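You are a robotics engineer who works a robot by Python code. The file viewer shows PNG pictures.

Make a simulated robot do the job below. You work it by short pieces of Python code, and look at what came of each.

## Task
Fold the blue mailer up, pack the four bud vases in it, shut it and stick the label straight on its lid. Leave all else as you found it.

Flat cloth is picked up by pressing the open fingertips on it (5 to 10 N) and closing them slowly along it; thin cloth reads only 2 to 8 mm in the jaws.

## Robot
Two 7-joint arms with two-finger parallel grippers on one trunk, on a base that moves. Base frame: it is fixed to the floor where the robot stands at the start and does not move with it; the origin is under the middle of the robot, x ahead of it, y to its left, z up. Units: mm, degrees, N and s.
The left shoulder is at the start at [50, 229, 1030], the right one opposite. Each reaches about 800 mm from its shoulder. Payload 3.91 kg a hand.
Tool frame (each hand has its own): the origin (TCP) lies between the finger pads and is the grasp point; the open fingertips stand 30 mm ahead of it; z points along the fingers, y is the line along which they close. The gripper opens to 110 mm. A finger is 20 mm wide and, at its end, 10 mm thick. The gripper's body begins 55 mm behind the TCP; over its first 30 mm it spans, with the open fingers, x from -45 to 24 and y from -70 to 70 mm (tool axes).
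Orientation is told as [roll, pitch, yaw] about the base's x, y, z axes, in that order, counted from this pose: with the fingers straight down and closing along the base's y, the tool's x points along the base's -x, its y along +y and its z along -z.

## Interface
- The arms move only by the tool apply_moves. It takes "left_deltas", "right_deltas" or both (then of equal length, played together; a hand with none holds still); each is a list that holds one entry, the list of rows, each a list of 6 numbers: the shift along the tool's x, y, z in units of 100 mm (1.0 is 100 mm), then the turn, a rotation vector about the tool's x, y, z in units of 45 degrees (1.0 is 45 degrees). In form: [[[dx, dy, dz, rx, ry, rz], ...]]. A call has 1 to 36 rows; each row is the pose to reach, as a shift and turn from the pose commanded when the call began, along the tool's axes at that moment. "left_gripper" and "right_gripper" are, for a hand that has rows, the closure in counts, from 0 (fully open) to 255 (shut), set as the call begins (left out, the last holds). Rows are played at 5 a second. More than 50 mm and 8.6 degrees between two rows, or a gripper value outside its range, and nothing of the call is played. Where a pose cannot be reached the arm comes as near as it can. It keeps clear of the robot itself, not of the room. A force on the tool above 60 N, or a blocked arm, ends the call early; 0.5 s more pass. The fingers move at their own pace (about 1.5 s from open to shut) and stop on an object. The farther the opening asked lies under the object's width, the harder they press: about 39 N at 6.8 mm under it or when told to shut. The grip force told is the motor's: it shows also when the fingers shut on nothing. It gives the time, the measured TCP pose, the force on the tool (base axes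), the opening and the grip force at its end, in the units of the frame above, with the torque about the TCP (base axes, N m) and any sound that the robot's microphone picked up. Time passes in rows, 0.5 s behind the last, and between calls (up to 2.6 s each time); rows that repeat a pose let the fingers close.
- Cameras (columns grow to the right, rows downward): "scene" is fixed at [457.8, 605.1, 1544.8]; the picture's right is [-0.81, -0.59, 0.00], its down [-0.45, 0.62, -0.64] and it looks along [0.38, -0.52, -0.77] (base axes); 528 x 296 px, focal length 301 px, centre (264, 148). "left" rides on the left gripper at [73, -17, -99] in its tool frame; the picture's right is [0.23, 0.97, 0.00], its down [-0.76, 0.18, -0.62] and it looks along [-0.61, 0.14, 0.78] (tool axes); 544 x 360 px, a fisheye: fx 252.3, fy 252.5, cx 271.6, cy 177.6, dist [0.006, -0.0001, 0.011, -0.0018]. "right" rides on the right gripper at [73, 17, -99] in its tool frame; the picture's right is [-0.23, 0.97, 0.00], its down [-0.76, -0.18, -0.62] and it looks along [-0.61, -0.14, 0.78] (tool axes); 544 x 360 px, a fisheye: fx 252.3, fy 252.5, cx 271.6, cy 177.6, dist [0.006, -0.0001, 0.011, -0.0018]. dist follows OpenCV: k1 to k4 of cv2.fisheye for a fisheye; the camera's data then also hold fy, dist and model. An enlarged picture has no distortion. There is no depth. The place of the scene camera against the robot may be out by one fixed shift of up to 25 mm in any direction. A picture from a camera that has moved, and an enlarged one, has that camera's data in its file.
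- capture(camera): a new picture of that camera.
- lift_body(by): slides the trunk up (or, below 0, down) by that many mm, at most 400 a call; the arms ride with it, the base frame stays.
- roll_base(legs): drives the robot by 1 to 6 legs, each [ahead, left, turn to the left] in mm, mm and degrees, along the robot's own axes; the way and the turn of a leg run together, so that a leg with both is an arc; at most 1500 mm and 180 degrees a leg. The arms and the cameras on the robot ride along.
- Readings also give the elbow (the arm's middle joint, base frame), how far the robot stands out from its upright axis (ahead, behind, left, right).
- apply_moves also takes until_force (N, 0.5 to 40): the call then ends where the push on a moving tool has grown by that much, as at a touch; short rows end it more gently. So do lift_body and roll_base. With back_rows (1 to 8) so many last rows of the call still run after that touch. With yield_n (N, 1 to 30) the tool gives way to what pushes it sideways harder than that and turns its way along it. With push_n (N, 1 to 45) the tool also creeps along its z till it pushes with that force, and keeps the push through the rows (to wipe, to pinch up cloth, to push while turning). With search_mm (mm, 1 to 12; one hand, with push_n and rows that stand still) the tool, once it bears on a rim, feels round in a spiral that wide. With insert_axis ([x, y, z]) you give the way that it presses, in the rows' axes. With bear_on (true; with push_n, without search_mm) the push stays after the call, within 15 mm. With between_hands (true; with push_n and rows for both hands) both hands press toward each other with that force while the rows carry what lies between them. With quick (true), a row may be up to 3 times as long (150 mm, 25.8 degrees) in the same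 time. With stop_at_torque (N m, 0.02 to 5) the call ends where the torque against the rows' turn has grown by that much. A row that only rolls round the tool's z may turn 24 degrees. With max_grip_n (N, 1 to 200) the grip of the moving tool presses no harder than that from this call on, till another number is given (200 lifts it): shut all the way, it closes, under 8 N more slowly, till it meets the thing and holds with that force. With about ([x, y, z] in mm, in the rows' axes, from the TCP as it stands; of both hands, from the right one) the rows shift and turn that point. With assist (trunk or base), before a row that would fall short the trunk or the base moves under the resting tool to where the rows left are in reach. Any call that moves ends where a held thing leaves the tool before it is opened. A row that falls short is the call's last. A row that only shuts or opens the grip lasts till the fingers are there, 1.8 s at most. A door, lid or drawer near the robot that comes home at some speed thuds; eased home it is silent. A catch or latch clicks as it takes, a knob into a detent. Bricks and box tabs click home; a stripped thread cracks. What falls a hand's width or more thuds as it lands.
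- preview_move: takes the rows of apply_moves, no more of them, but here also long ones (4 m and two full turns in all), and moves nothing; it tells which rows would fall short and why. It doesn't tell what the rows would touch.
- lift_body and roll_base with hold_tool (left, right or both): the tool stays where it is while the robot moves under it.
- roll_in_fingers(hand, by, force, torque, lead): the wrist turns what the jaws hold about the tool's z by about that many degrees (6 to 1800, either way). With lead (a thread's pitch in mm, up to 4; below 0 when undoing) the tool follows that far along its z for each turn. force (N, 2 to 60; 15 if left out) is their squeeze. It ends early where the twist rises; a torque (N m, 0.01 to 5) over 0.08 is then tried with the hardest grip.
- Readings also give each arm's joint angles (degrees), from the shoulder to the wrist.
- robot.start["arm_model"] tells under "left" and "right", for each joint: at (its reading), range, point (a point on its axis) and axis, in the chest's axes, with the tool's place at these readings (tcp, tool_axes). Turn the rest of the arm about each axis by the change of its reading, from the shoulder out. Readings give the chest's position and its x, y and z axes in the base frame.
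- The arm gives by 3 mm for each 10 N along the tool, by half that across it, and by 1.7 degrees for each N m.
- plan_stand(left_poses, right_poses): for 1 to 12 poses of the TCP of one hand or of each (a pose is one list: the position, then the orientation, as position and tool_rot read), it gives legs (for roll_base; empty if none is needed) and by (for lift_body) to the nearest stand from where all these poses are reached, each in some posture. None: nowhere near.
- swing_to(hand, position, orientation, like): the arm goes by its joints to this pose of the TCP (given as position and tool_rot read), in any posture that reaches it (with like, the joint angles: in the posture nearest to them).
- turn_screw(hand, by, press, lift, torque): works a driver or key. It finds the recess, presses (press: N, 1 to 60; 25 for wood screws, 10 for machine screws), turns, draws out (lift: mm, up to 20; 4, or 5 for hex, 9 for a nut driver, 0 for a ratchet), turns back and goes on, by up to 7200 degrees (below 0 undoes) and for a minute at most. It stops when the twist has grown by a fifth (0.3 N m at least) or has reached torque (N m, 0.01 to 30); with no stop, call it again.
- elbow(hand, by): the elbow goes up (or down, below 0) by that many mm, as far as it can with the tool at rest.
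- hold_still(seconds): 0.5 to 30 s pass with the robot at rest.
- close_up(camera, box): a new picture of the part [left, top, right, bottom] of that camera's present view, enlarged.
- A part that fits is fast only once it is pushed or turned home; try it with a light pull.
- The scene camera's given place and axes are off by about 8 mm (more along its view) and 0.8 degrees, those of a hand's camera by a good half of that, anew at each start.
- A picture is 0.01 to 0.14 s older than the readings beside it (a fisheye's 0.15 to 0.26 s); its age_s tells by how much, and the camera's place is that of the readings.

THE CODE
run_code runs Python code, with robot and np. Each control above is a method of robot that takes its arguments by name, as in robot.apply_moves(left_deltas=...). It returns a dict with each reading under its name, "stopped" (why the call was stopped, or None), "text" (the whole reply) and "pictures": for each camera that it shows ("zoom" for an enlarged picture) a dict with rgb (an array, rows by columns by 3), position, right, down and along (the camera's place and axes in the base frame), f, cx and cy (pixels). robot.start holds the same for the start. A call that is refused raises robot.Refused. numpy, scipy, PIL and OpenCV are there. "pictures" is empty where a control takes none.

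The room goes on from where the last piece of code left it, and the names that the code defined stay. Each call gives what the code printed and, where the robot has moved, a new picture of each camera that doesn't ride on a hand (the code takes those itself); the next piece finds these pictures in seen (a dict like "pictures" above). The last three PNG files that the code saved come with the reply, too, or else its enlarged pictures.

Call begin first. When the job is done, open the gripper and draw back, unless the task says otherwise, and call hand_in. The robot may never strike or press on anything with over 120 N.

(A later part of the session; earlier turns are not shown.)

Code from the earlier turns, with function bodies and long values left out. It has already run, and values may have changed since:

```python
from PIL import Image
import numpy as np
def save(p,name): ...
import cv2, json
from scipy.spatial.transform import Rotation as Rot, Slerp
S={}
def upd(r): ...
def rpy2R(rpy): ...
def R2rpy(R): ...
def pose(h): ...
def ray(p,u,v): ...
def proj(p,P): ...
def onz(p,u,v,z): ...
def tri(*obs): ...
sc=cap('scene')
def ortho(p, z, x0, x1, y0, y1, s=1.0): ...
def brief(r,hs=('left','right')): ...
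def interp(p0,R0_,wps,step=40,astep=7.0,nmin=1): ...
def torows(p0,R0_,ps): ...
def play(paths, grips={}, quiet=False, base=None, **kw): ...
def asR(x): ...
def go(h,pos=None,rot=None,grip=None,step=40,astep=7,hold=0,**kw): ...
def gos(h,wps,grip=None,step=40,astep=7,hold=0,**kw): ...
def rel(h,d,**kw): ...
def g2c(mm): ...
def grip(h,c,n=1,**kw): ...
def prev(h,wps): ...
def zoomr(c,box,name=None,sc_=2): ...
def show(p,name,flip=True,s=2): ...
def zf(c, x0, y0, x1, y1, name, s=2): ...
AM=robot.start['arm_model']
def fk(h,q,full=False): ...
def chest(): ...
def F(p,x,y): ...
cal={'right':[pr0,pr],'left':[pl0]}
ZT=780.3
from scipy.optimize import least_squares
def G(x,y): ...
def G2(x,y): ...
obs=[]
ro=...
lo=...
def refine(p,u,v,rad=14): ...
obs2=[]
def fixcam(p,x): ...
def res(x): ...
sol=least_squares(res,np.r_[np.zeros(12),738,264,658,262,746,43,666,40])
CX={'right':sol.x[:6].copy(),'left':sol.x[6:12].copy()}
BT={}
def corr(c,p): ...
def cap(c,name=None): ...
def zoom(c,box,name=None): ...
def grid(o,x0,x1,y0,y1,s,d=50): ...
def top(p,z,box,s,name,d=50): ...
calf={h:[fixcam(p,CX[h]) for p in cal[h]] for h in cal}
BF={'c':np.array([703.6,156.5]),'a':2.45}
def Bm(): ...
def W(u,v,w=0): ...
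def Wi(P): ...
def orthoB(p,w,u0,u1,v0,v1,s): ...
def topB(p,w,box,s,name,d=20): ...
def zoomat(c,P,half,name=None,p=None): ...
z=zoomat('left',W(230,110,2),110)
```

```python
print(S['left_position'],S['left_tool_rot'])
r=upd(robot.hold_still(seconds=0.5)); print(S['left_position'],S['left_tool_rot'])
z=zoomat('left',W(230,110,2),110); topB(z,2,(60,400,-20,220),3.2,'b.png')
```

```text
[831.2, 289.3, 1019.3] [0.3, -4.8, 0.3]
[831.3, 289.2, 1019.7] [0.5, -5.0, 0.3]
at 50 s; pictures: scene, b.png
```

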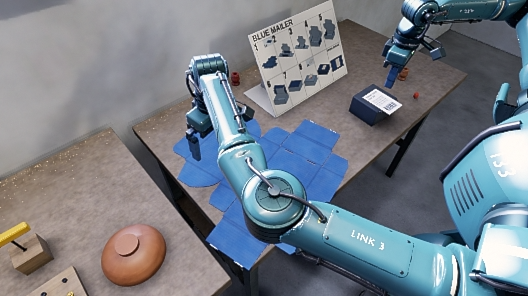

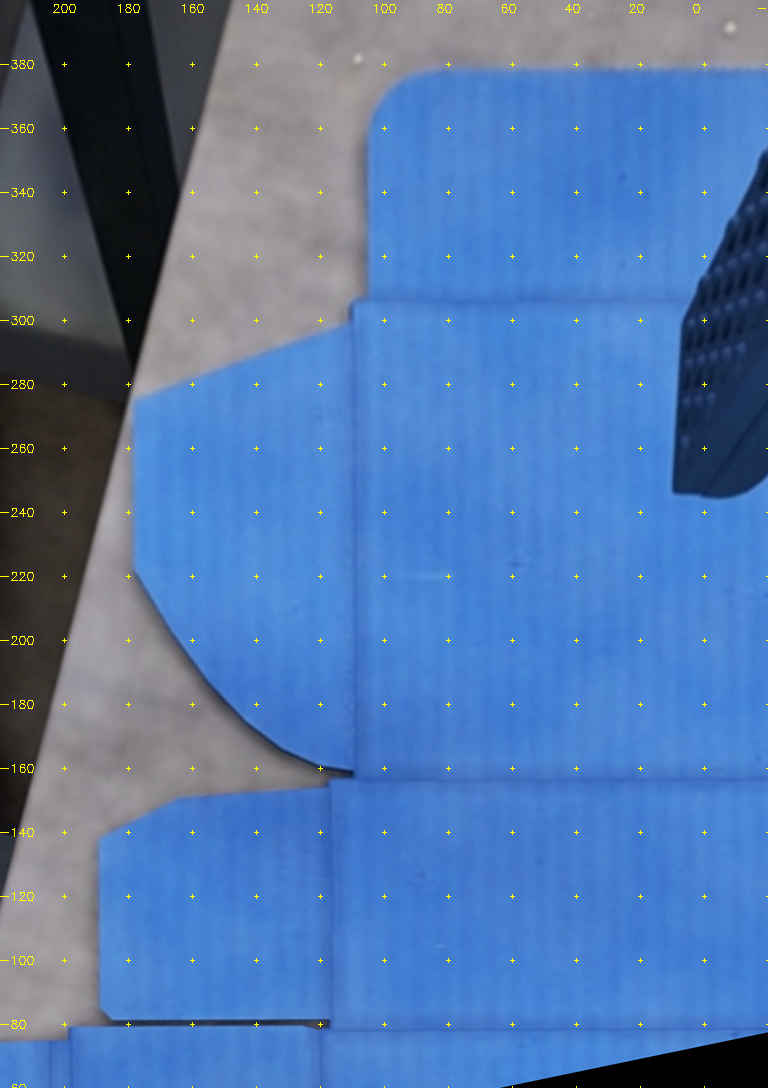

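```python
def still(t=0.5): return upd(robot.hold_still(seconds=t))
A_,B_,Hh=76.3,119.,78.
PAN={}
def addp(n,par,hp,ax,poly): PAN[n]=dict(par=par,hp=np.array([*hp,0.]) if hp is not None else None,ax=np.array([*ax,0.]) if ax is not None else None,poly=np.array([[u,v,0.] for u,v in poly]))
addp('base',None,None,None,[(-A_,-B_),(A_,-B_),(A_,B_),(-A_,B_)])
for n,s in (('F',-1),('B',1)):
    addp(n,'base',(s*A_,0),(0,-s),[(s*A_,-116),(s*154.3,-116),(s*154.3,116),(s*A_,116)])
    for m,t in (('L',1),('R',-1)):
        addp('e'+n+m,n,(0,t*116),(t,0),[(s*79.5,t*116),(s*152,t*116),(s*149,t*163),(s*136.5,t*188),(s*83,t*188),(s*79.5,t*184.5)])
for m,t in (('L',1),('R',-1)):
    addp(m,'base',(0,t*B_),(t,0),[(-78,t*B_),(-78,t*197.5),(78,t*197.5),(78,t*B_)])
    addp('s'+m,m,(0,t*197.5),(t,0),[(-74,t*197.5),(-74,t*203.5),(74,t*203.5),(74,t*197.5)])
    addp('i'+m,'s'+m,(0,t*203.5),(t,0),[(-74,t*203.5),(-71,t*280.5),(-54,t*280.5),(-52,t*283.5),(-29,t*283.5),(-27,t*280.5),(27,t*280.5),(29,t*283.5),(52,t*283.5),(54,t*280.5),(71,t*280.5),(74,t*203.5)])
addp('lid','B',(154.3,0),(0,-1),[(154.3,-109.5),(304,-109.5),(304,109.5),(154.3,109.5)])
for m,t in (('L',1),('R',-1)):
    addp('d'+m,'lid',(0,t*109.5),(t,0),[(157,t*109.5),(159,t*121),(164,t*132),(173,t*143),(186,t*155),(202,t*167),(220,t*178.5),(273,t*178.5),(297.5,t*109.5)])
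addp('tuck','lid',(304,0),(0,-1),[(304,-105),(356,-105),(370,-99),(376,-85),(376,85),(370,99),(356,105),(304,105)])
ANG={n:0. for n in PAN if n!='base'}
def xf(n,ang=None):
    ang=ang or ANG
    if n=='base': return np.eye(3),np.array([0,0,1.5])
    p=PAN[n]; R,t=xf(p['par'],ang); Ri=Rot.from_rotvec(p['ax']*np.radians(ang[n])).as_matrix()
    return R@Ri, t+R@(p['hp']-Ri@p['hp'])
def ptB(n,uv,ang=None):
    R,t=xf(n,ang); return R@np.array([uv[0],uv[1],0.])+t
def ptW(n,uv,ang=None): return W(*ptB(n,uv,ang))
def overlay(p,name,ang=None,s=2,flip=True,only=None,col=(255,255,0)):
    im=cv2.resize(np.asarray(p['rgb']).astype(np.uint8),None,fx=s,fy=s,interpolation=cv2.INTER_CUBIC)
    for n,pn in PAN.items():
        if only and n not in only: continue
        R,t=xf(n,ang); P=(pn['poly']@R.T+t)@Bm().T+np.r_[BF['c'],ZT]
        P=np.vstack([np.linspace(P[i],P[(i+1)%len(P)],10) for i in range(len(P))])
        if p.get('model')!='fisheye' and ((P-p['position'])@p['along']).min()<5: continue
        uv=(proj(p,P)+0.5)*s-0.5
        cv2.polylines(im,[np.clip(np.round(uv*16),-1e6,1e6).astype(np.int32)],True,col,1,cv2.LINE_AA,4)
    if flip: im=im[::-1,::-1]
    if name: Image.fromarray(im).save(name)
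    return im
# settled calibration views, enlarged on each slot
slotuv=[(40.3,112.6),(-40.3,112.6),(40.3,-112.6),(-40.3,-112.6)]
obs3=[]
def slotobs(h):
    p=cap(h); P,Q=pose(h)
    for k,(u,v) in enumerate(slotuv):
        uv=proj(p,W(u,v,1)); 
        if not(20<uv[0]<524 and 16<uv[1]<200): continue
        z=robot.close_up(camera=h,box=[int(uv[0]-45),int(max(0,uv[1]-45)),int(uv[0]+45),int(max(0,uv[1]-45)+90)])['pictures']['zoom']
        g=proj(corr(h,z),W(u,v,1)); im=z['rgb'].astype(float); w=im[...,0]-im[...,2]
        m=(w>np.median(w)*0.45).astype(np.uint8); n,lab,st,ce=cv2.connectedComponentsWithStats(m)
        e=np.linalg.norm(proj(corr(h,z),W(u+15.7,v,1))-proj(corr(h,z),W(u-15.7,v,1)))
        for j in range(1,n):
            if st[j,4]>60 and np.linalg.norm(ce[j]-g)<30:
                ys,xs=np.nonzero(lab==j); L=np.sqrt(12*np.linalg.eigvalsh(np.cov(xs,ys))[-1])
                if abs(L/e-1)<0.15: obs3.append((h,k,z,Q@BT[h],ce[j])); print(h,k,ce[j]-g,round(L/e,2))
for p_,r_ in [([690,200,1020],[0,12,0]),([700,240,940],[-20,10,20]),([740,140,930],[12,5,-25]),([660,270,880],[0,0,0]),([680,60,900],[0,10,-10])]:
    go('left',p_,r_,quiet=True); still(1); slotobs('left')
go('left',[560,450,1030],[0,0,0],quiet=True)
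grip('right',0,quiet=True)
for p_,r_ in [([690,120,1020],[0,12,0]),([700,70,940],[20,10,-20]),([740,170,930],[-12,5,25]),([670,40,880],[0,0,0]),([670,250,900],[0,10,10])]:
    go('right',p_,r_,quiet=True); still(1); slotobs('right')
go('right',[560,-100,1030],[0,0,0],quiet=True); still()
```

```text
left 0 [-0.8   8.75] 1.0
left 1 [-1.8   6.33] 1.0
left 3 [5.83 8.71] 1.0
left 0 [6.86 5.23] 1.01
left 1 [7.66 1.76] 1.01
left 2 [9.83 7.4 ] 0.99
left 0 [-1.09 -1.41] 1.01
left 3 [-2.98 -4.17] 1.01
left 0 [-4.52  1.86] 1.01
left 1 [-6.25 -2.03] 1.01
left 2 [6.48 2.  ] 0.98
left 3 [3.47 0.4 ] 0.96
left 0 [4.18 6.66] 1.0
left 1 [3.92 2.85] 1.0
left 2 [ 7.73 11.17] 1.0
left 3 [6.82 7.54] 1.01
right 1 [-1.47 -1.97] 1.01
right 2 [-0.9   1.75] 1.02
right 3 [-1.74 -2.03] 1.02
right 0 [7.   4.62] 1.01
right 2 [9.69 5.49] 1.01
right 3 [6.1  0.56] 1.01
right 1 [ 4.18 -7.77] 1.02
right 2 [ 1.79 -0.43] 1.01
right 0 [4.29 0.69] 1.0
right 1 [ 3.12 -3.52] 1.0
right 2 [-2.86  4.56] 1.02
right 3 [-6.21 -4.47] 1.03
right 0 [-6.37 -1.78] 1.01
right 1 [-7.52 -7.86] 1.02
right 2 [-2.04 -0.95] 1.01
right 3 [-3.19 -3.88] 1.01
at 84 s; pictures: scene, 159_zoom.png, 160_zoom.png, 161_zoom.png
```

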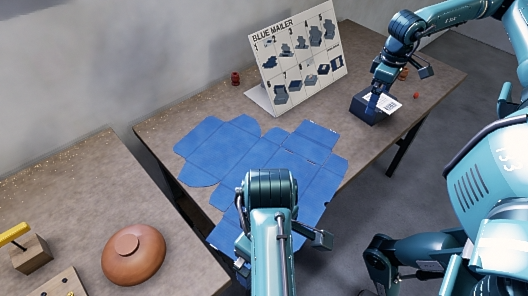

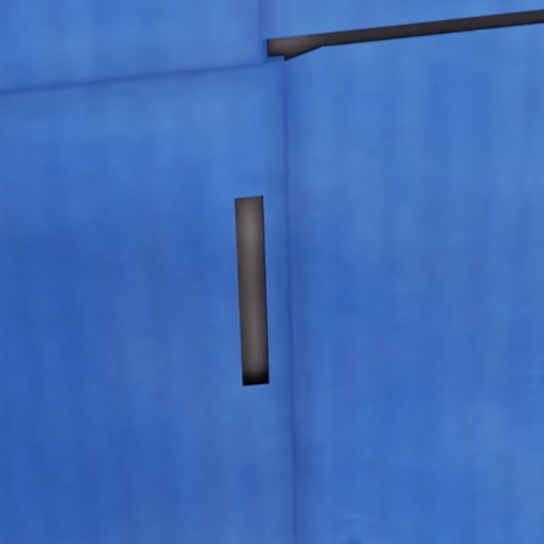

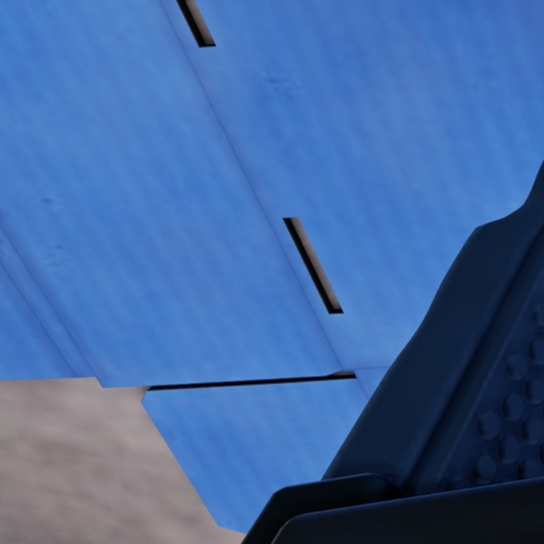

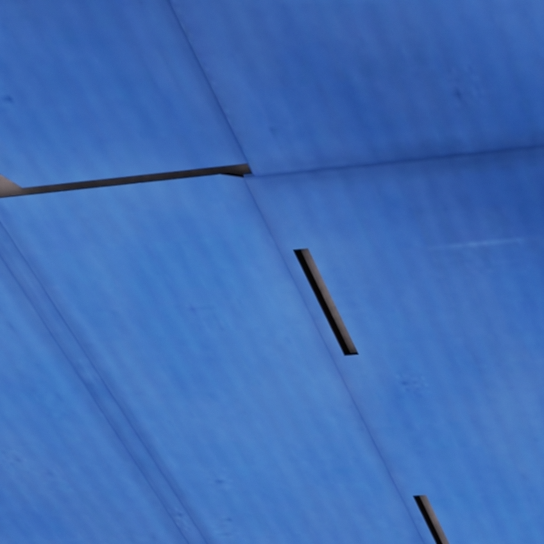

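```python
def corrx(p,B,x):
    q=dict(p); q['position']=p['position']+B@x[:3]; Rw=B@Rot.from_rotvec(np.radians(x[3:6])).as_matrix()@B.T
    for k in ('right','down','along'): q[k]=Rw@p[k]
    return q
def res3(x):
    BF['c']=x[12:14]; BF['a']=x[14]; out=[]
    for h,k,z,B,uv in obs3:
        q=corrx(z,B,x[:6] if h=='right' else x[6:12]); u,v=slotuv[k]
        out+=list((proj(q,W(np.sign(u)*x[15],np.sign(v)*x[16],1.5))-uv)/4)
    out+=list(np.r_[x[:3]/5,x[3:6]/0.5,x[6:9]/5,x[9:12]/0.5]*0.5)
    return np.array(out)
s3=least_squares(res3,np.r_[CX['right'],CX['left'],703.6,156.5,2.45,40.3,112.6]); res3(s3.x)
print(s3.x[:6],s3.x[6:12],s3.x[12:],np.sqrt(np.mean(s3.fun[:-12]**2))*4)
CX['right']=s3.x[:6].copy();CX['left']=s3.x[6:12].copy(); BF['c']=BF['c'].copy()
go('left',[500,560,1030],[0,0,0],quiet=True); still()
z=robot.close_up(camera='scene',box=[150,100,400,280])['pictures']['zoom']; zs0=z
overlay(z,'a.png',flip=False,s=3)
```

```text
[-2.3   0.34 -6.9   0.18 -0.11 -0.29] [-0.18  4.97 -2.22  0.26  0.43 -0.57] [702.8  155.53   2.76  40.48 111.85] 2.9712036454015736
at 86 s; pictures: scene, a.png
```

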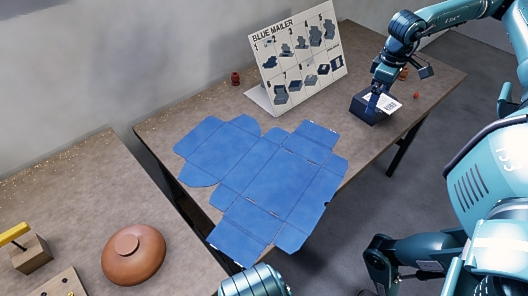

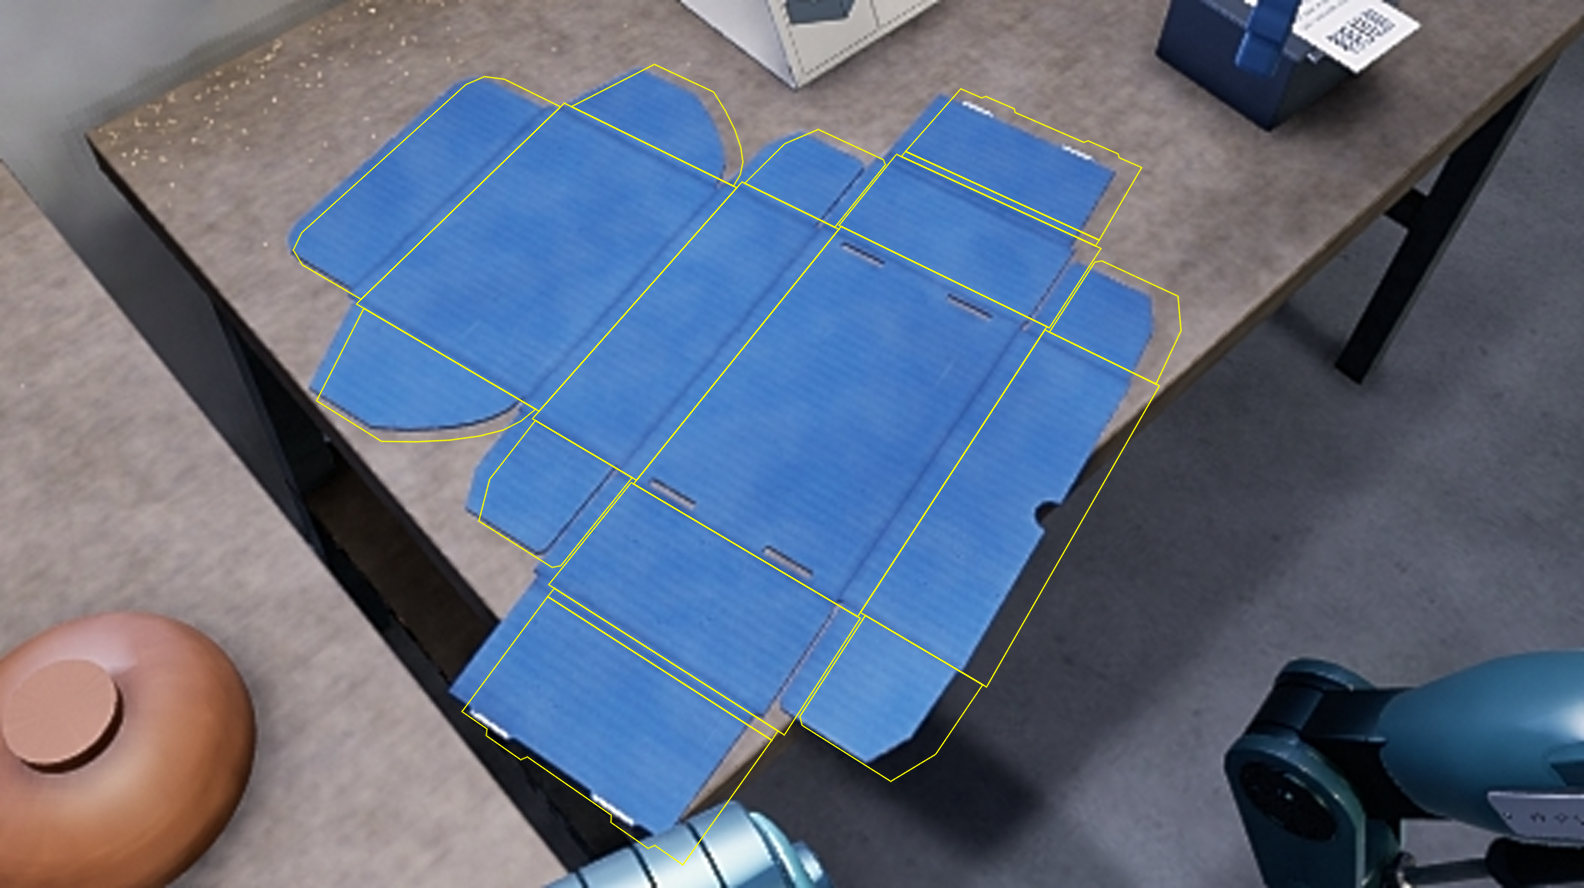

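```python
SB=np.array([sc['right'],sc['down'],sc['along']]).T
pp=[((40.4,112),(672,493)),((-40.4,112),(787,561)),((40.4,-112),(862,255)),((-40.4,-112),(969,306)),((71,280.5),(449,691)),((71,-280.5),(941,94)),((-71,-280.5),(1115,172)),((273,178.5),(310,388)),((273,-178.5),(646,67)),((304,-109.5),(556,103)),((-154.3,116),(962,668)),((-154.3,-116),(1130,374)),((-136.5,188),(870,762))]
def res4(x):
    q=corrx(zs0,SB,x); o=[]
    for (u,v),xy in pp: o+=list(proj(q,W(u,v,1.5))-((np.array(xy)+.5)/3-.5))
    return np.r_[o,x[:3]/15*.7,x[3:]/0.8*.7]
s4=least_squares(res4,np.zeros(6)); print(s4.x,np.sqrt(np.mean(s4.fun[:-6]**2))); CX['scene']=s4.x.copy()
overlay(corr('scene',zs0),'a.png',flip=False,s=2)
```

```text
[  2.33  12.51 -24.23   0.63   0.44  -0.37] 0.6905700084547683
at 86 s; pictures: a.png
```

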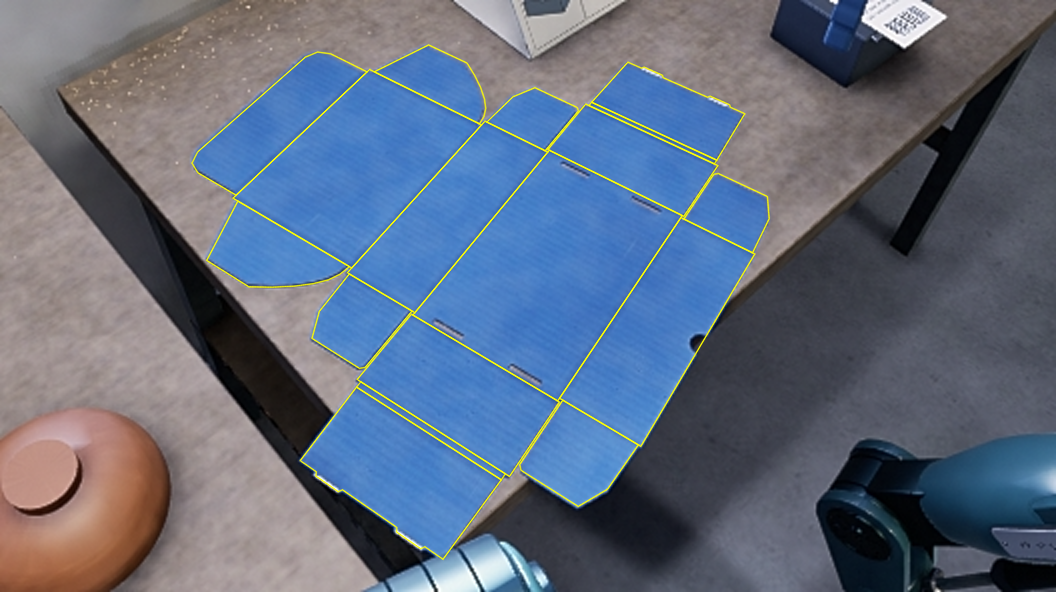

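```python
go('right',[560,60,960],[0,0,0],grip=255,hold=5,quiet=True)
go('left',[520,330,1020],[-60,0,0],quiet=True)
def lookR(d,up):
    # tool z along d, tool x (camera side) toward up
    z=np.asarray(d,float);z=z/np.linalg.norm(z); x=np.asarray(up,float); x=x-z*(x@z); x/=np.linalg.norm(x); return np.array([x,np.cross(z,x),z]).T
still()
def orthoT(p,h,plane,box,s,name):
    P,Q=pose(h); a0,a1,b0,b1=box
    A,Bv=np.meshgrid(a0+np.arange(int((a1-a0)*s))/s,b0+np.arange(int((b1-b0)*s))/s)
    ax=Q[:,0] if plane=='xz' else Q[:,1]
    X=P+A[...,None]*ax+Bv[...,None]*Q[:,2]; uv=proj(p,X).astype(np.float32)
    o=cv2.remap(p['rgb'],uv[...,0],uv[...,1],cv2.INTER_CUBIC)
    for a in range(a0,a1,20):
        cv2.putText(o,str(a),(int((a-a0)*s),10),0,.35,(255,255,0),1)
        for b in range(b0,b1,20): cv2.drawMarker(o,(int((a-a0)*s),int((b-b0)*s)),(255,255,0),cv2.MARKER_CROSS,5,1)
    for b in range(b0,b1,20): cv2.putText(o,str(b),(0,int((b-b0)*s)),0,.35,(255,255,0),1)
    Image.fromarray(o).save(name)
p=cap('left','a.png')
orthoT(p,'right','xz',(-120,140,-260,60),3,'b.png')
```

```text
at 91 s; pictures: scene, a.png, b.png
```

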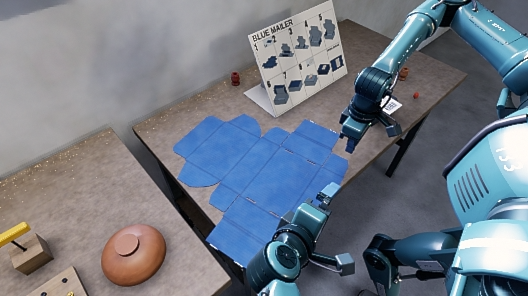

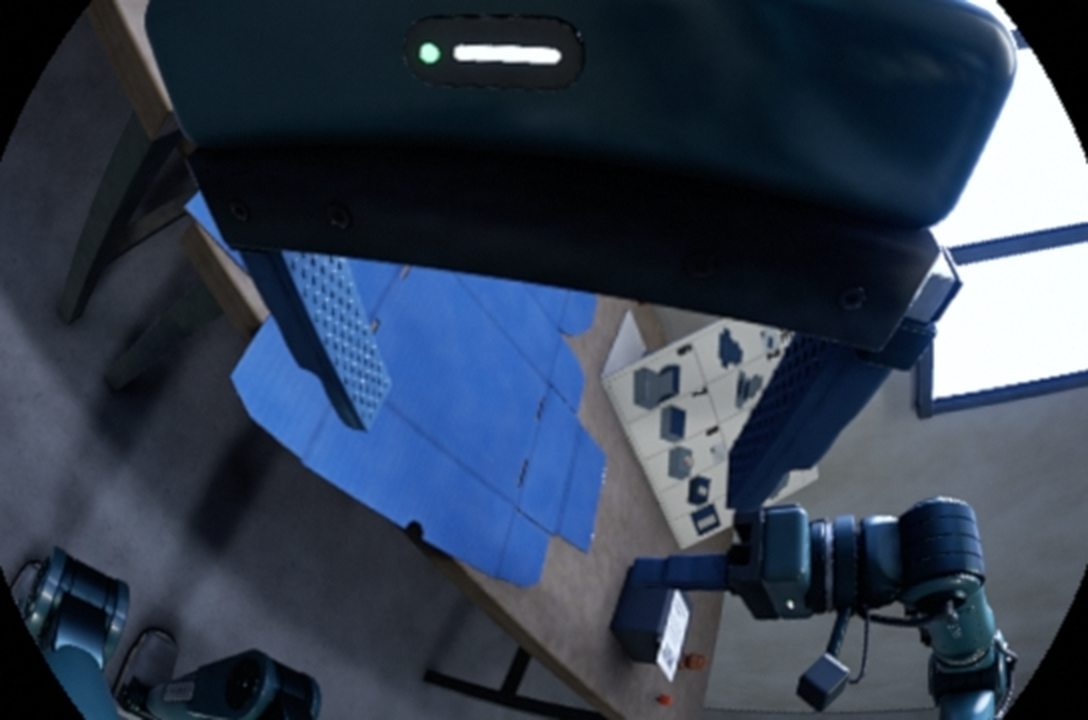

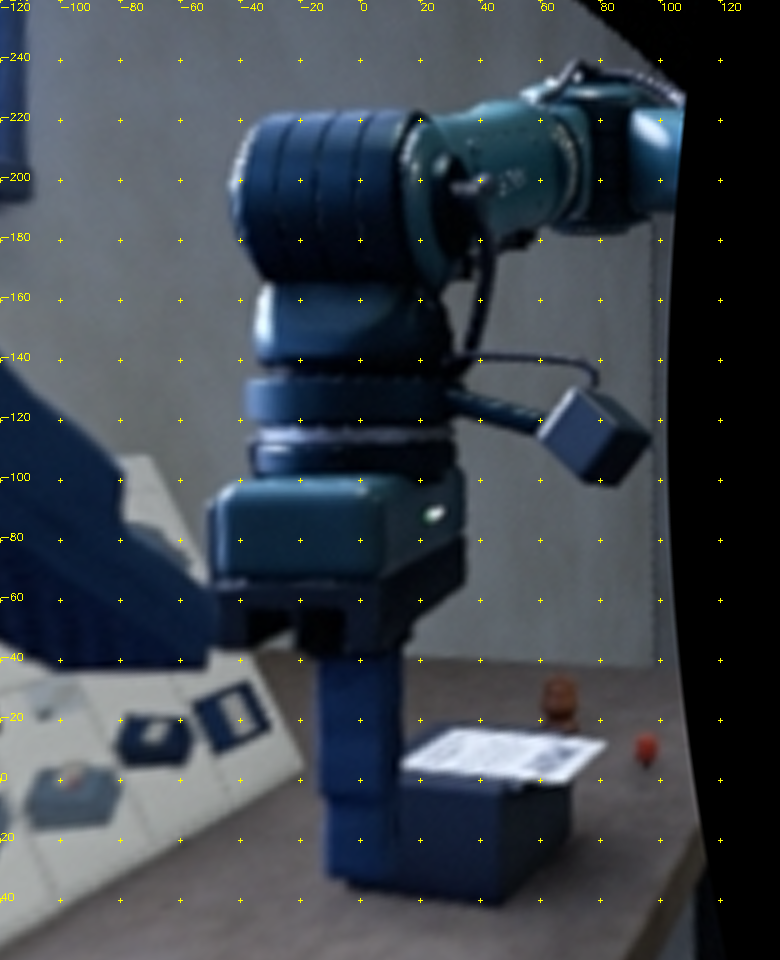

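```python
def RB(rpy): return Bm()@rpy2R(rpy)      # orientation in blank frame
def tipP(uvw,R,off=(0,0,30)): return W(*uvw)-R@np.array(off,float)
def tipB(h,off=(0,0,30)):
    P,Q=pose(h); return Wi(P+Q@np.array(off,float))
def press(h,N=12):
    # from just above: touch, then push
    r=rel(h,[0,0,-25],step=3,until_force=3,quiet=True)
    r=play({h:[pose(h)]*4},push_n=N,bear_on=True); return r
Rr=RB([0,0,0])
go('right',tipP((40,-70,60),Rr),Rr,quiet=True); go('right',tipP((40,-70,12),Rr),Rr,quiet=True)
press('right',12); print(tipB('right'))
Rl=RB([0,-45,0])
gos('left',[(tipP((-220,150,120),Rl),Rl)],grip=255,quiet=True)
prev('left',[(tipP((-200,75,0),Rl,(-10,0,30)),Rl),(tipP((-135,75,-20),Rl,(-10,0,30)),Rl),(tipP((-76,75,62),Rl,(-10,0,30)),Rl),(tipP((-25,75,35),Rl,(-10,0,30)),Rl)])
```

```text
t=95.0 stopped=stopped in row 6 (right hand): the force on the tool changed by as much as was asked; the commanded pose now lies on the row's line, as far along as the tool got
  right: p=[747.5, 85.8, 812.8] rot=[-0.1, -0.5, 2.7] F=[-0.9, -0.4, 1.1] T=[0.01, 0.02, 0.02] open=0.0 g=28.9
  [right joints allow a turn about the tool's z of] [310.0, -30.0]
  [stopped in row 6 (right hand)] the force on the tool changed by as much as was asked; the commanded pose now lies on the row's line, as far along as the tool got
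t=96.0 stopped=None
  right: p=[747.4, 85.7, 812.6] rot=[-0.1, -0.4, 2.7] F=[-2.2, -2.0, 12.1] T=[-0.05, 0.15, 0.0] open=0.0 g=28.6
  [left_mean force] [0.11, 0.21, -0.22]
  [right_mean force] [-1.53, -0.74, 9.79]
  [right_still pressing with] 12
  [right joints allow a turn about the tool's z of] [310.0, -30.0]
[ 41.39 -71.96   2.3 ]
left hand would fall short: row 1, 2, 3 (row 1: joint 4 at its end (1 is at the shoulder); short by 221.0 mm and 53.0 degrees; another posture of the arm reaches the last pose; with assist the robot looks for a place from which the rows are in reach)
at 97 s; pictures: scene
```

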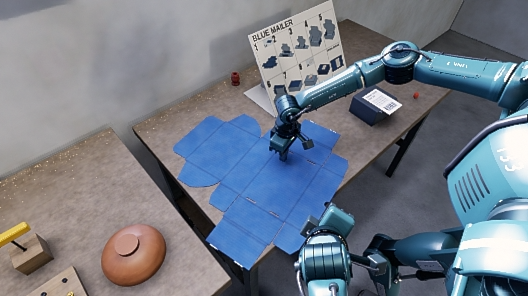

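```python
_brief=brief
def brief(r,hs=('left','right')):
    out=f"t={r.get('clock')}"+(f" STOP={r.get('stopped')[:110]}" if r.get('stopped') else '')
    for h in hs:
        out+=f"\n  {h}: tipB={np.round(tipB(h),1)} rot={S[h+'_tool_rot']} F={S[h+'_force']} open={S[h+'_opening']} g={S[h+'_grasp_force']} q={np.round(S[h+'_joint angles']).astype(int).tolist()}"
    known=set(robot.start.keys())
    for k,v in r.items():
        if k not in known and 'joints allow' not in k and not k.startswith('stopped in'): out+=f"\n  [{k}] {v}"
    print(out)
def odd(r): return any(('reach' in k or 'sound' in k or 'heard' in k or 'micro' in k) for k in r)
def play(paths,grips={},quiet=False,base=None,**kw):
    n=max(len(v) for v in paths.values())
    paths={h:v+[v[-1]]*(n-len(v)) for h,v in paths.items()}
    cur={h:(base[h] if base and h in base else pose(h)) for h in paths}
    i=0
    while i<n:
        m=min(36,n-i); a={}
        for h,v in paths.items():
            a[h+'_deltas']=[torows(*cur[h],v[i:i+m])]
            if grips.get(h) is not None: a[h+'_gripper']=int(grips[h])
            cur[h]=v[i+m-1]
        r=upd(robot.apply_moves(**a,**kw)); i+=m
        if r['stopped'] or any('reach' in k for k in r): break
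        if odd(r) and i<n: brief(r,tuple(paths))
    if not quiet or (r['stopped'] and 'until_force' not in kw) or odd(r): brief(r,tuple(paths))
    if any('out of reach' in k for k in r) and not NOSTOP[0]: raise RuntimeError('out of reach')
    return r
NOSTOP=[False]
def ik(h,P,Q,q0,ch=None,iters=60,wnull=0.0):
    c,C=ch or chest(); Pl=C.T@(np.asarray(P,float)-c); Ql=C.T@Q
    rg=np.array(AM[h]['range']); q=np.array(q0,float); mid=rg.mean(1); hw=(rg[:,1]-rg[:,0])/2
    for it in range(iters):
        p,R,pts,axs=fk(h,q,True)
        e=np.r_[(Pl-p)/200,Rot.from_matrix(Ql@R.T).as_rotvec()]
        J=np.vstack([np.cross(axs,p-pts).T/200,axs.T]); Jp=J.T@np.linalg.inv(J@J.T+1e-3*np.eye(6))
        dq=Jp@e
        if wnull and it<iters-8: dq+=(np.eye(7)-Jp@J)@(-wnull*((q-mid)/hw)**5)
        dq*=min(1,0.3/(np.abs(dq).max()+1e-9)); q=np.clip(q+np.degrees(dq),rg[:,0],rg[:,1])
        if not wnull and np.abs(e).max()<1e-3: break
    return q,np.linalg.norm(e[:3])*200+np.degrees(np.linalg.norm(e[3:]))
def elbowW(h,q,ch=None):
    c,C=ch or chest(); return C@fk(h,q,True)[2][3]+c
def margin(h,q):
    rg=np.array(AM[h]['range']); return np.minimum(q-rg[:,0],rg[:,1]-q).min()
def postures(h,P,Q,ch=None,n=16,pr=True):
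    rg=np.array(AM[h]['range']); out=[]; rs=np.random.RandomState(0)
    for i in range(n):
        q,e=ik(h,P,Q,rs.uniform(rg[:,0]*.8,rg[:,1]*.8),ch,70,0.5)
        if e<1 and not any(np.abs(q-o).max()<25 for o in out): out.append(q)
    out.sort(key=lambda q:-margin(h,q))
    if pr:
        for q in out: print(h,np.round(q).astype(int).tolist(),'margin',round(margin(h,q)),'elbow',np.round(elbowW(h,q,ch)))
    return out
r=still(); brief(r); print(S['left_elbow'],S['chest position'])
for t in [(-200,75,0),(-135,75,-20),(-25,75,35)]:
    print(t); postures('left',tipP(t,Rl,(-10,0,30)),Rl)
```

```text
t=98.0
  left: tipB=[-186.6  153.   190.8] rot=[-44.3, -12.3, 5.7] F=[0.5, 0.7, -0.3] open=0.0 g=28.8 q=[68, 87, -84, 144, 93, -38, 50]
  right: tipB=[ 41.4 -72.    2.3] rot=[-0.1, -0.4, 2.7] F=[-2.7, -1.3, 12.3] open=0.0 g=28.5 q=[79, 9, -110, 57, -88, 66, -134]
  [left_mean force] [0.15, 0.35, 0.09]
  [right_mean force] [-2.22, -1.36, 11.5]
  [right_still pressing with] 12
[288.3, 688.8, 1173.2] [198.5, 152.3, 1185.7]
(-200, 75, 0)
left [-20, 17, -53, 125, -44, -75, 59] margin 19 elbow [163. 456. 898.]
left [-19, 18, -54, 125, 137, 76, -120] margin 19 elbow [168. 460. 897.]
left [77, -4, -146, 125, -157, 100, -22] margin 1 elbow [ 547.  344. 1099.]
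(-135, 75, -20)
left [-10, 15, -48, 116, -34, -72, 57] margin 28 elbow [212. 448. 885.]
left [-10, 15, -48, 116, 146, 72, -123] margin 18 elbow [211. 447. 885.]
left [76, 7, -141, 116, -164, 89, -36] margin 0 elbow [ 547.  402. 1095.]
(-25, 75, 35)
left [29, 26, -67, 111, -6, -84, 72] margin 31 elbow [398. 499. 939.]
left [5, 7, -37, 111, 159, 76, -138] margin 5 elbow [292. 408. 879.]
left [80, 21, -124, 111, -160, 77, -59] margin 4 elbow [ 540.  475. 1123.]
at 98 s; pictures: scene
```

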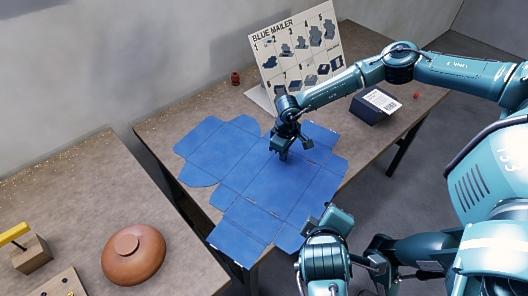

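```python
def swing(h,P,Q,like=None):
    a=dict(hand=h,position=[float(x) for x in P],orientation=[float(x) for x in R2rpy(Q)])
    if like is not None: a['like']=[float(x) for x in like]
    r=upd(robot.swing_to(**a)); brief(r,(h,)); return r
Rl=RB([0,-45,0]); UC=(-10,0,30)
P=tipP((-170,90,90),Rl,UC)
q,e=ik('left',P,Rl,[0,25,-55,120,-30,-75,60],wnull=0.3); print(q,e)
swing('left',P,Rl,q)
prev('left',[(tipP((-200,75,0),Rl,UC),Rl),(tipP((-135,75,-20),Rl,UC),Rl),(tipP((-76,75,62),Rl,UC),Rl),(tipP((-25,75,35),Rl,UC),Rl)])
```

```text
[-19.32   7.65 -44.86 138.63 -38.75 -84.17  37.12] 2.4094754180179684e-13
Traceback (most recent call last):
  File "code28", line 9, in <module>
    swing('left',P,Rl,q)
    ~~~~~^^^^^^^^^^^^^^^
  File "code28", line 5, in swing
    r=upd(robot.swing_to(**a)); brief(r,(h,)); return r
          ~~~~~~~~~~~~~~^^^^^
Refused: it found no way there; nothing moved
at 98 s; pictures: scene
```

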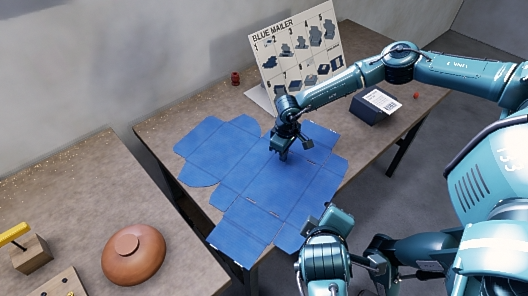

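```python
go('left',tipP((-140,150,150),pose('left')[1]),None)
r=upd(robot.elbow(hand='left',by=-200)); brief(r,('left',)); print(S['left_elbow'])
prev('left',[(tipP((-170,90,90),Rl,UC),Rl),(tipP((-200,75,0),Rl,UC),Rl),(tipP((-135,75,-20),Rl,UC),Rl),(tipP((-76,75,62),Rl,UC),Rl),(tipP((-25,75,35),Rl,UC),Rl)])
```

```text
t=99.6
  left: tipB=[-139.5  150.1  150.7] rot=[-44.2, -12.3, 5.7] F=[0.0, -0.5, -0.2] open=0.0 g=28.3 q=[65, 78, -86, 132, 92, -36, 45]
  [right_still pressing with] 12
t=102.1
  left: tipB=[-139.3  150.2  150.3] rot=[-44.3, -12.3, 5.7] F=[0.0, -0.4, 0.1] open=0.0 g=29.1 q=[0, 41, -3, 132, 76, -81, 39]
  [right_still pressing with] 12
[277.2, 583.7, 954.3]
left hand would fall short: row 1, 2 (row 1: joint 4 at its end (1 is at the shoulder); short by 74.0 mm and 34.0 degrees; another posture of the arm reaches the last pose; with assist the robot looks for a place from which the rows are in reach)
at 102 s; pictures: scene
```

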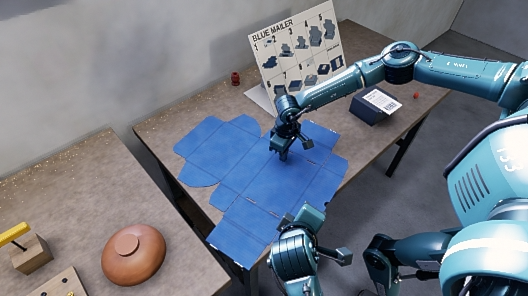

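```python
wp=[(tipP((-110,100,70),Rl,UC),Rl),(tipP((-195,75,20),Rl,UC),Rl),(tipP((-185,75,-22),Rl,UC),Rl)]
r=prev('left',wp+[(tipP((-135,75,-20),Rl,UC),Rl),(tipP((-76,75,62),Rl,UC),Rl),(tipP((-25,75,35),Rl,UC),Rl)])
if 'every row' in r['text']:
    gos('left',wp,step=25,astep=5); still()
    cap('left','a.png'); zoom('scene',[220,150,360,280],'b.png')
```

```text
every row is in reach
t=107.4
  left: tipB=[-194.9   74.4  -30. ] rot=[0.3, -44.8, 2.9] F=[0.6, 0.3, 0.8] open=0.0 g=28.4 q=[16, 28, -86, 120, -27, -92, 89]
  [right_still pressing with] 12
at 108 s; pictures: scene, a.png, b.png
```

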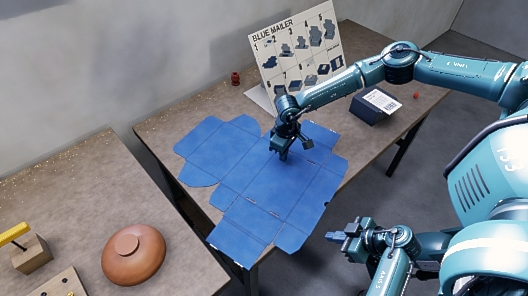

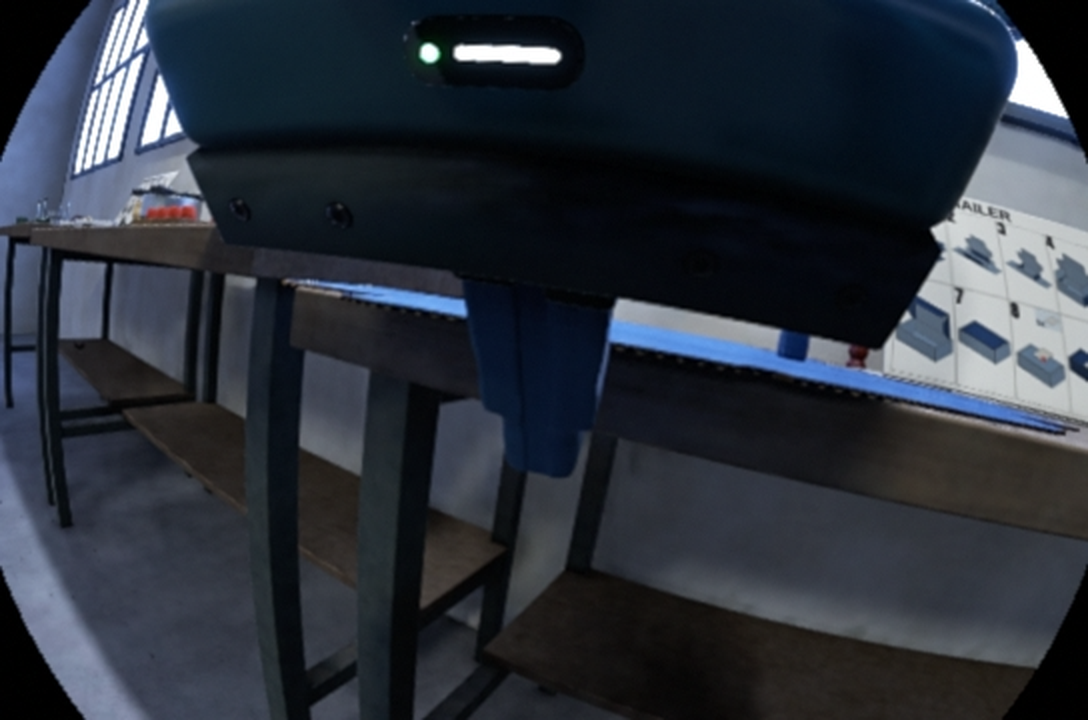

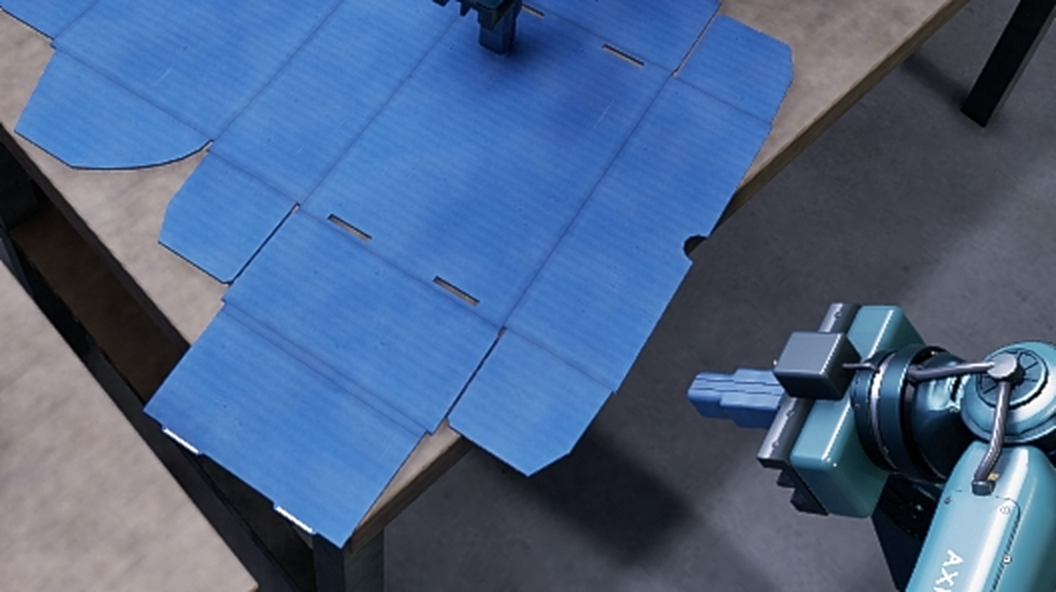

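```python
def fmean(h,t=1.0):
    r=still(t); return np.array(r[h+'_mean force'])
def arcF(th,r=62,v=75): return (-A_-r*np.cos(np.radians(th)),v,1+r*np.sin(np.radians(th)))
f0=fmean('left'); print(f0)
go('left',tipP(arcF(-18),Rl,UC),Rl,step=10,quiet=True)
last=-18
for th in (0,15,30,60,90):
    gos('left',[(tipP(arcF(t),Rl,UC),Rl) for t in np.linspace(last,th,5)[1:]],quiet=True); last=th
    print(th,fmean('left'),S['right_force'],tipB('left',UC))
ANG['F']=90
overlay(zoom('scene',[200,130,360,280]),'a.png',flip=False)
```

```text
[ 0.15 -0.02  0.09]
0 [-1.2   0.71 -1.74] [0.0, -0.5, 10.4] [-135.44   75.62   -0.49]
15 [-1.91  0.86 -2.94] [1.4, 0.8, 12.4] [-136.34   75.35   18.21]
30 [-3.68  1.76 -2.43] [1.2, 0.2, 12.5] [-130.82   74.38   33.36]
60 [-3.45  1.41 -2.29] [3.5, 2.2, 12.1] [-106.15   76.21   51.86]
90 [-3.41  1.32 -2.23] [6.1, 1.4, 10.3] [-77.07  72.05  63.26]
at 121 s; pictures: scene, a.png
```

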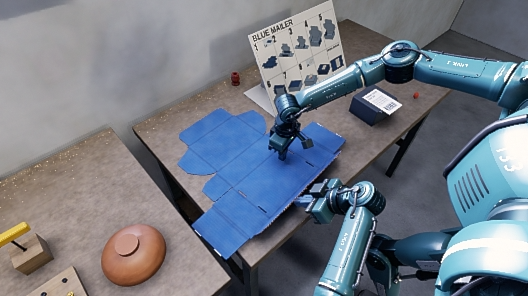

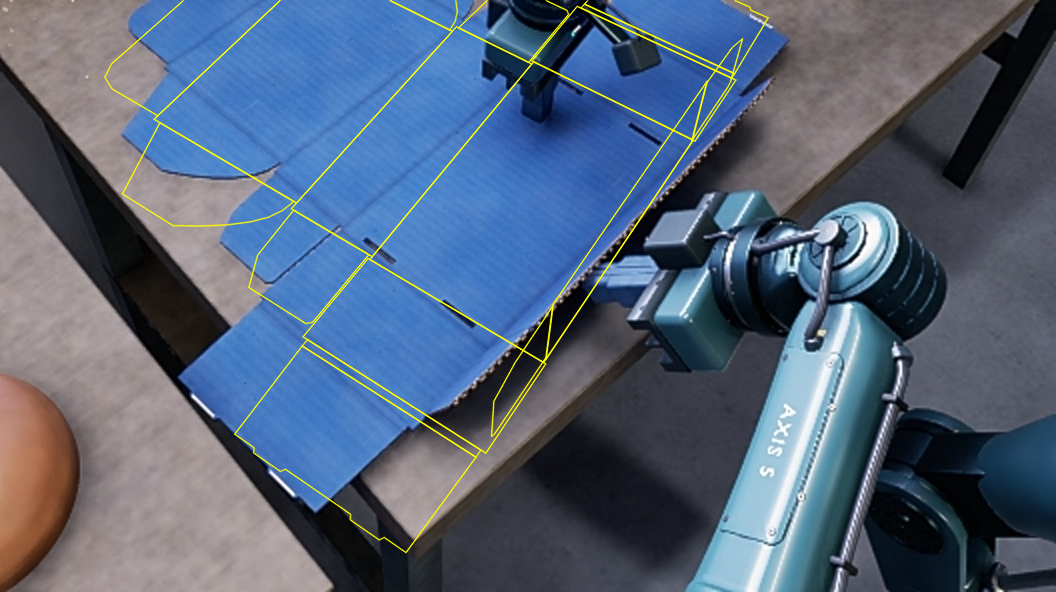

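```python
z1=zoom('scene',[160,90,380,290]); show(z1,'a.png',flip=False)
gos('left',[(tipP((-110,72,55),Rl,UC),Rl),(tipP((-170,72,45),Rl,UC),Rl)],step=8,quiet=True); print(fmean('left'))
z2=zoom('scene',[160,90,380,290]); show(z2,'b.png',flip=False)
pr=cap('right','c.png')
```

```text
[ 0.1   0.04 -0.12]
at 125 s; pictures: scene, a.png, b.png, c.png
```

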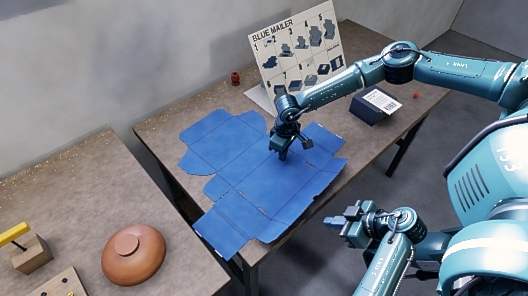

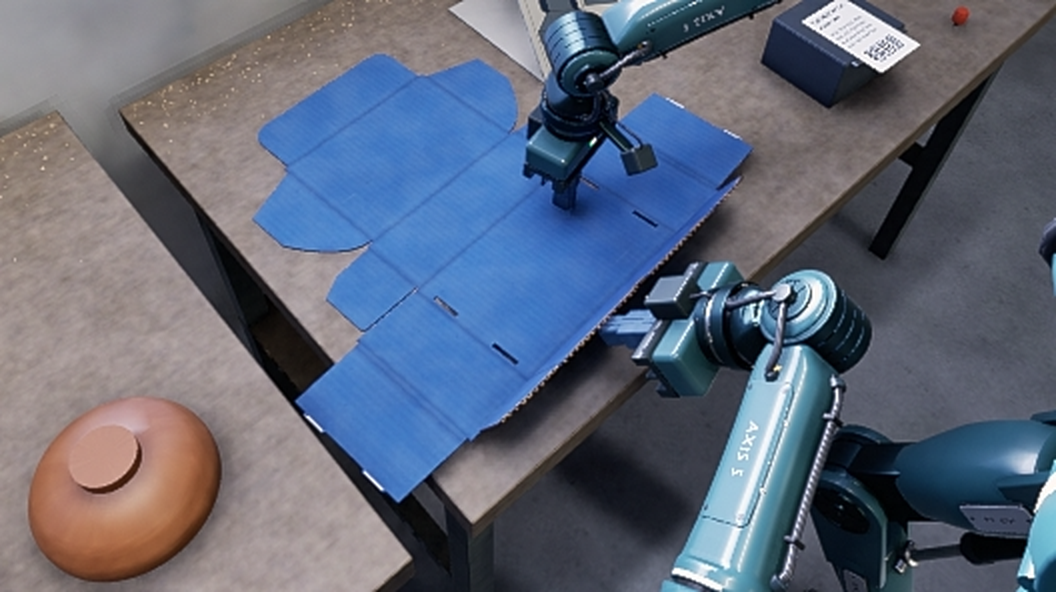

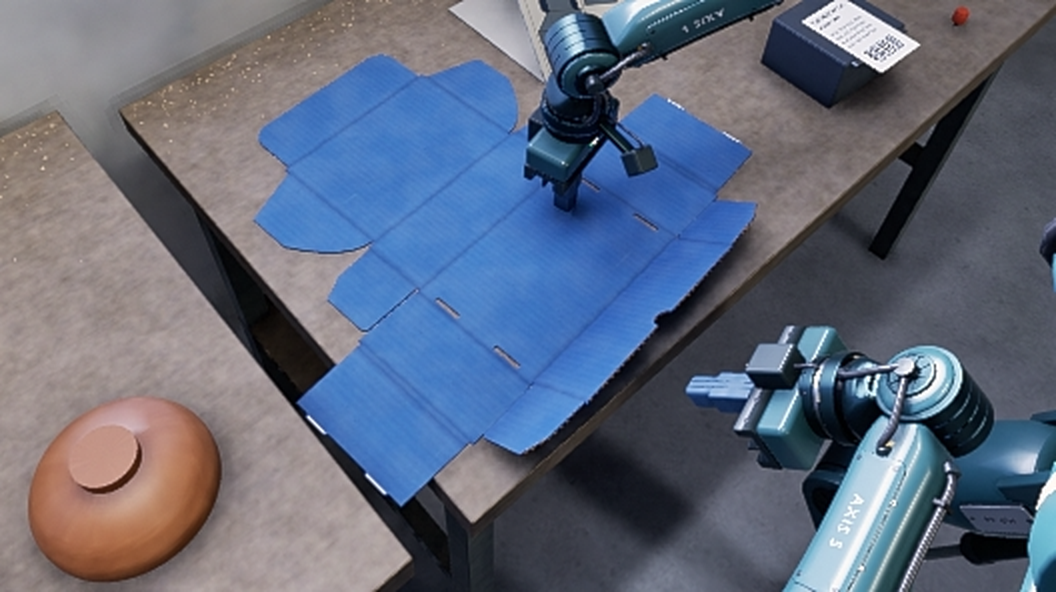

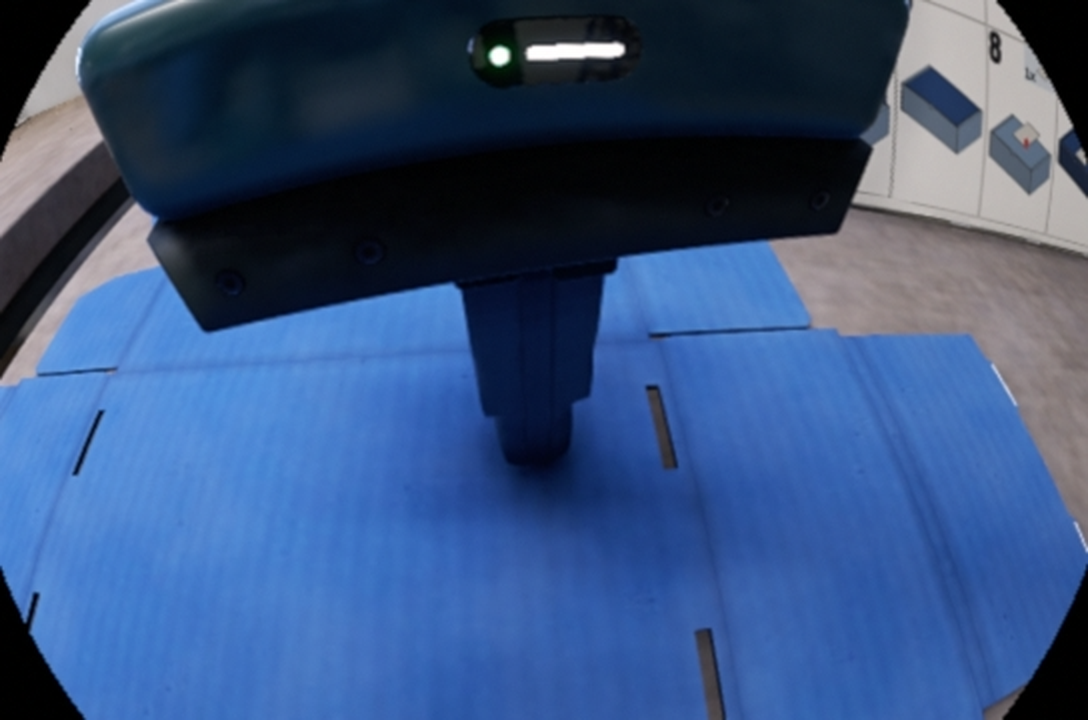

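```python
def px(p,x,y,s=2,flip=False):
    h,w=p['rgb'].shape[:2]; u=(x+.5)/s-.5; v=(y+.5)/s-.5
    return (p,w-1-u,h-1-v) if flip else (p,u,v)
def fit(obs,free,posefree=True,commit=True):
    old=(BF['c'].copy(),BF['a'],dict(ANG))
    def rs(x):
        if posefree: BF['c']=x[:2].copy(); BF['a']=x[2]
        for i,n in enumerate(free): ANG[n]=x[3+i]
        o=[]
        for n,uv,(p,u,v) in obs:
            oo,d=ray(p,u,v); X=ptW(n,uv)-oo; o+=list(X-d*(X@d))
        return np.r_[o,1e-3*(x[:3]-np.r_[old[0],old[1]])]
    s=least_squares(rs,np.r_[BF['c'],BF['a'],[ANG[n] for n in free]]); e=rs(s.x)[:-3].reshape(-1,3)
    print('pose',BF['c'],round(BF['a'],2),{n:round(ANG[n],1) for n in free},'err',np.round(np.linalg.norm(e,axis=1),1))
    if not commit: BF['c'],BF['a']=old[:2]; ANG.update(old[2])
ANG['F']=50
fit([('base',(40.4,112),px(z1,446,307)),('base',(-40.4,112),px(z1,505,354)),('base',(-40.4,-112),px(z1,645,218)),('dL',(273,178.5),px(z1,252,220)),('iL',(71,280.5),px(z1,296,401)),('iR',(71,-280.5),px(z1,655,94)),('eFL',(-149,163),px(z1,505,420)),('eFR',(-136.5,-188),px(z1,740,178))],['F'],commit=False)
fit([('base',(40.4,112),px(z2,448,308)),('base',(-40.4,112),px(z2,507,357)),('base',(-40.4,-112),px(z2,645,221)),('dL',(273,178.5),px(z2,254,221)),('iL',(71,280.5),px(z2,298,403)),('iR',(71,-280.5),px(z2,655,95)),('eFL',(-136.5,188),px(z2,524,453)),('eFR',(-136.5,-188),px(z2,756,203))],['F'])
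overlay(z2,'a.png',flip=False)
print('nb front corner top',tri(px(z2,413,560),px(calf['left'][0],552,604,2,True),px(calf['right'][2],89,625,2,True)))
for n,xy in dict(NL=(470,530),FL=(119,108),front=(800,255)).items(): print(n,onz(*px(z2,*xy),ZT))
```

```text
pose [719.04 163.9 ] -6.92 {'F': np.float64(65.7)} err [ 1.9  3.7  5.9  1.1  3.9  1.1 16.5  3.7]
pose [716.87 160.73] -6.16 {'F': np.float64(35.4)} err [0.6 0.9 1.1 1.3 0.4 2.3 2.5 1.3]
nb front corner top (array([634.26, 480.98, 815.42]), [3.0, 2.5, 1.1])
NL [617.25 428.14 780.3 ]
FL [1266.89  284.03  780.3 ]
front [510.19  -6.1  780.3 ]
at 125 s; pictures: a.png
```

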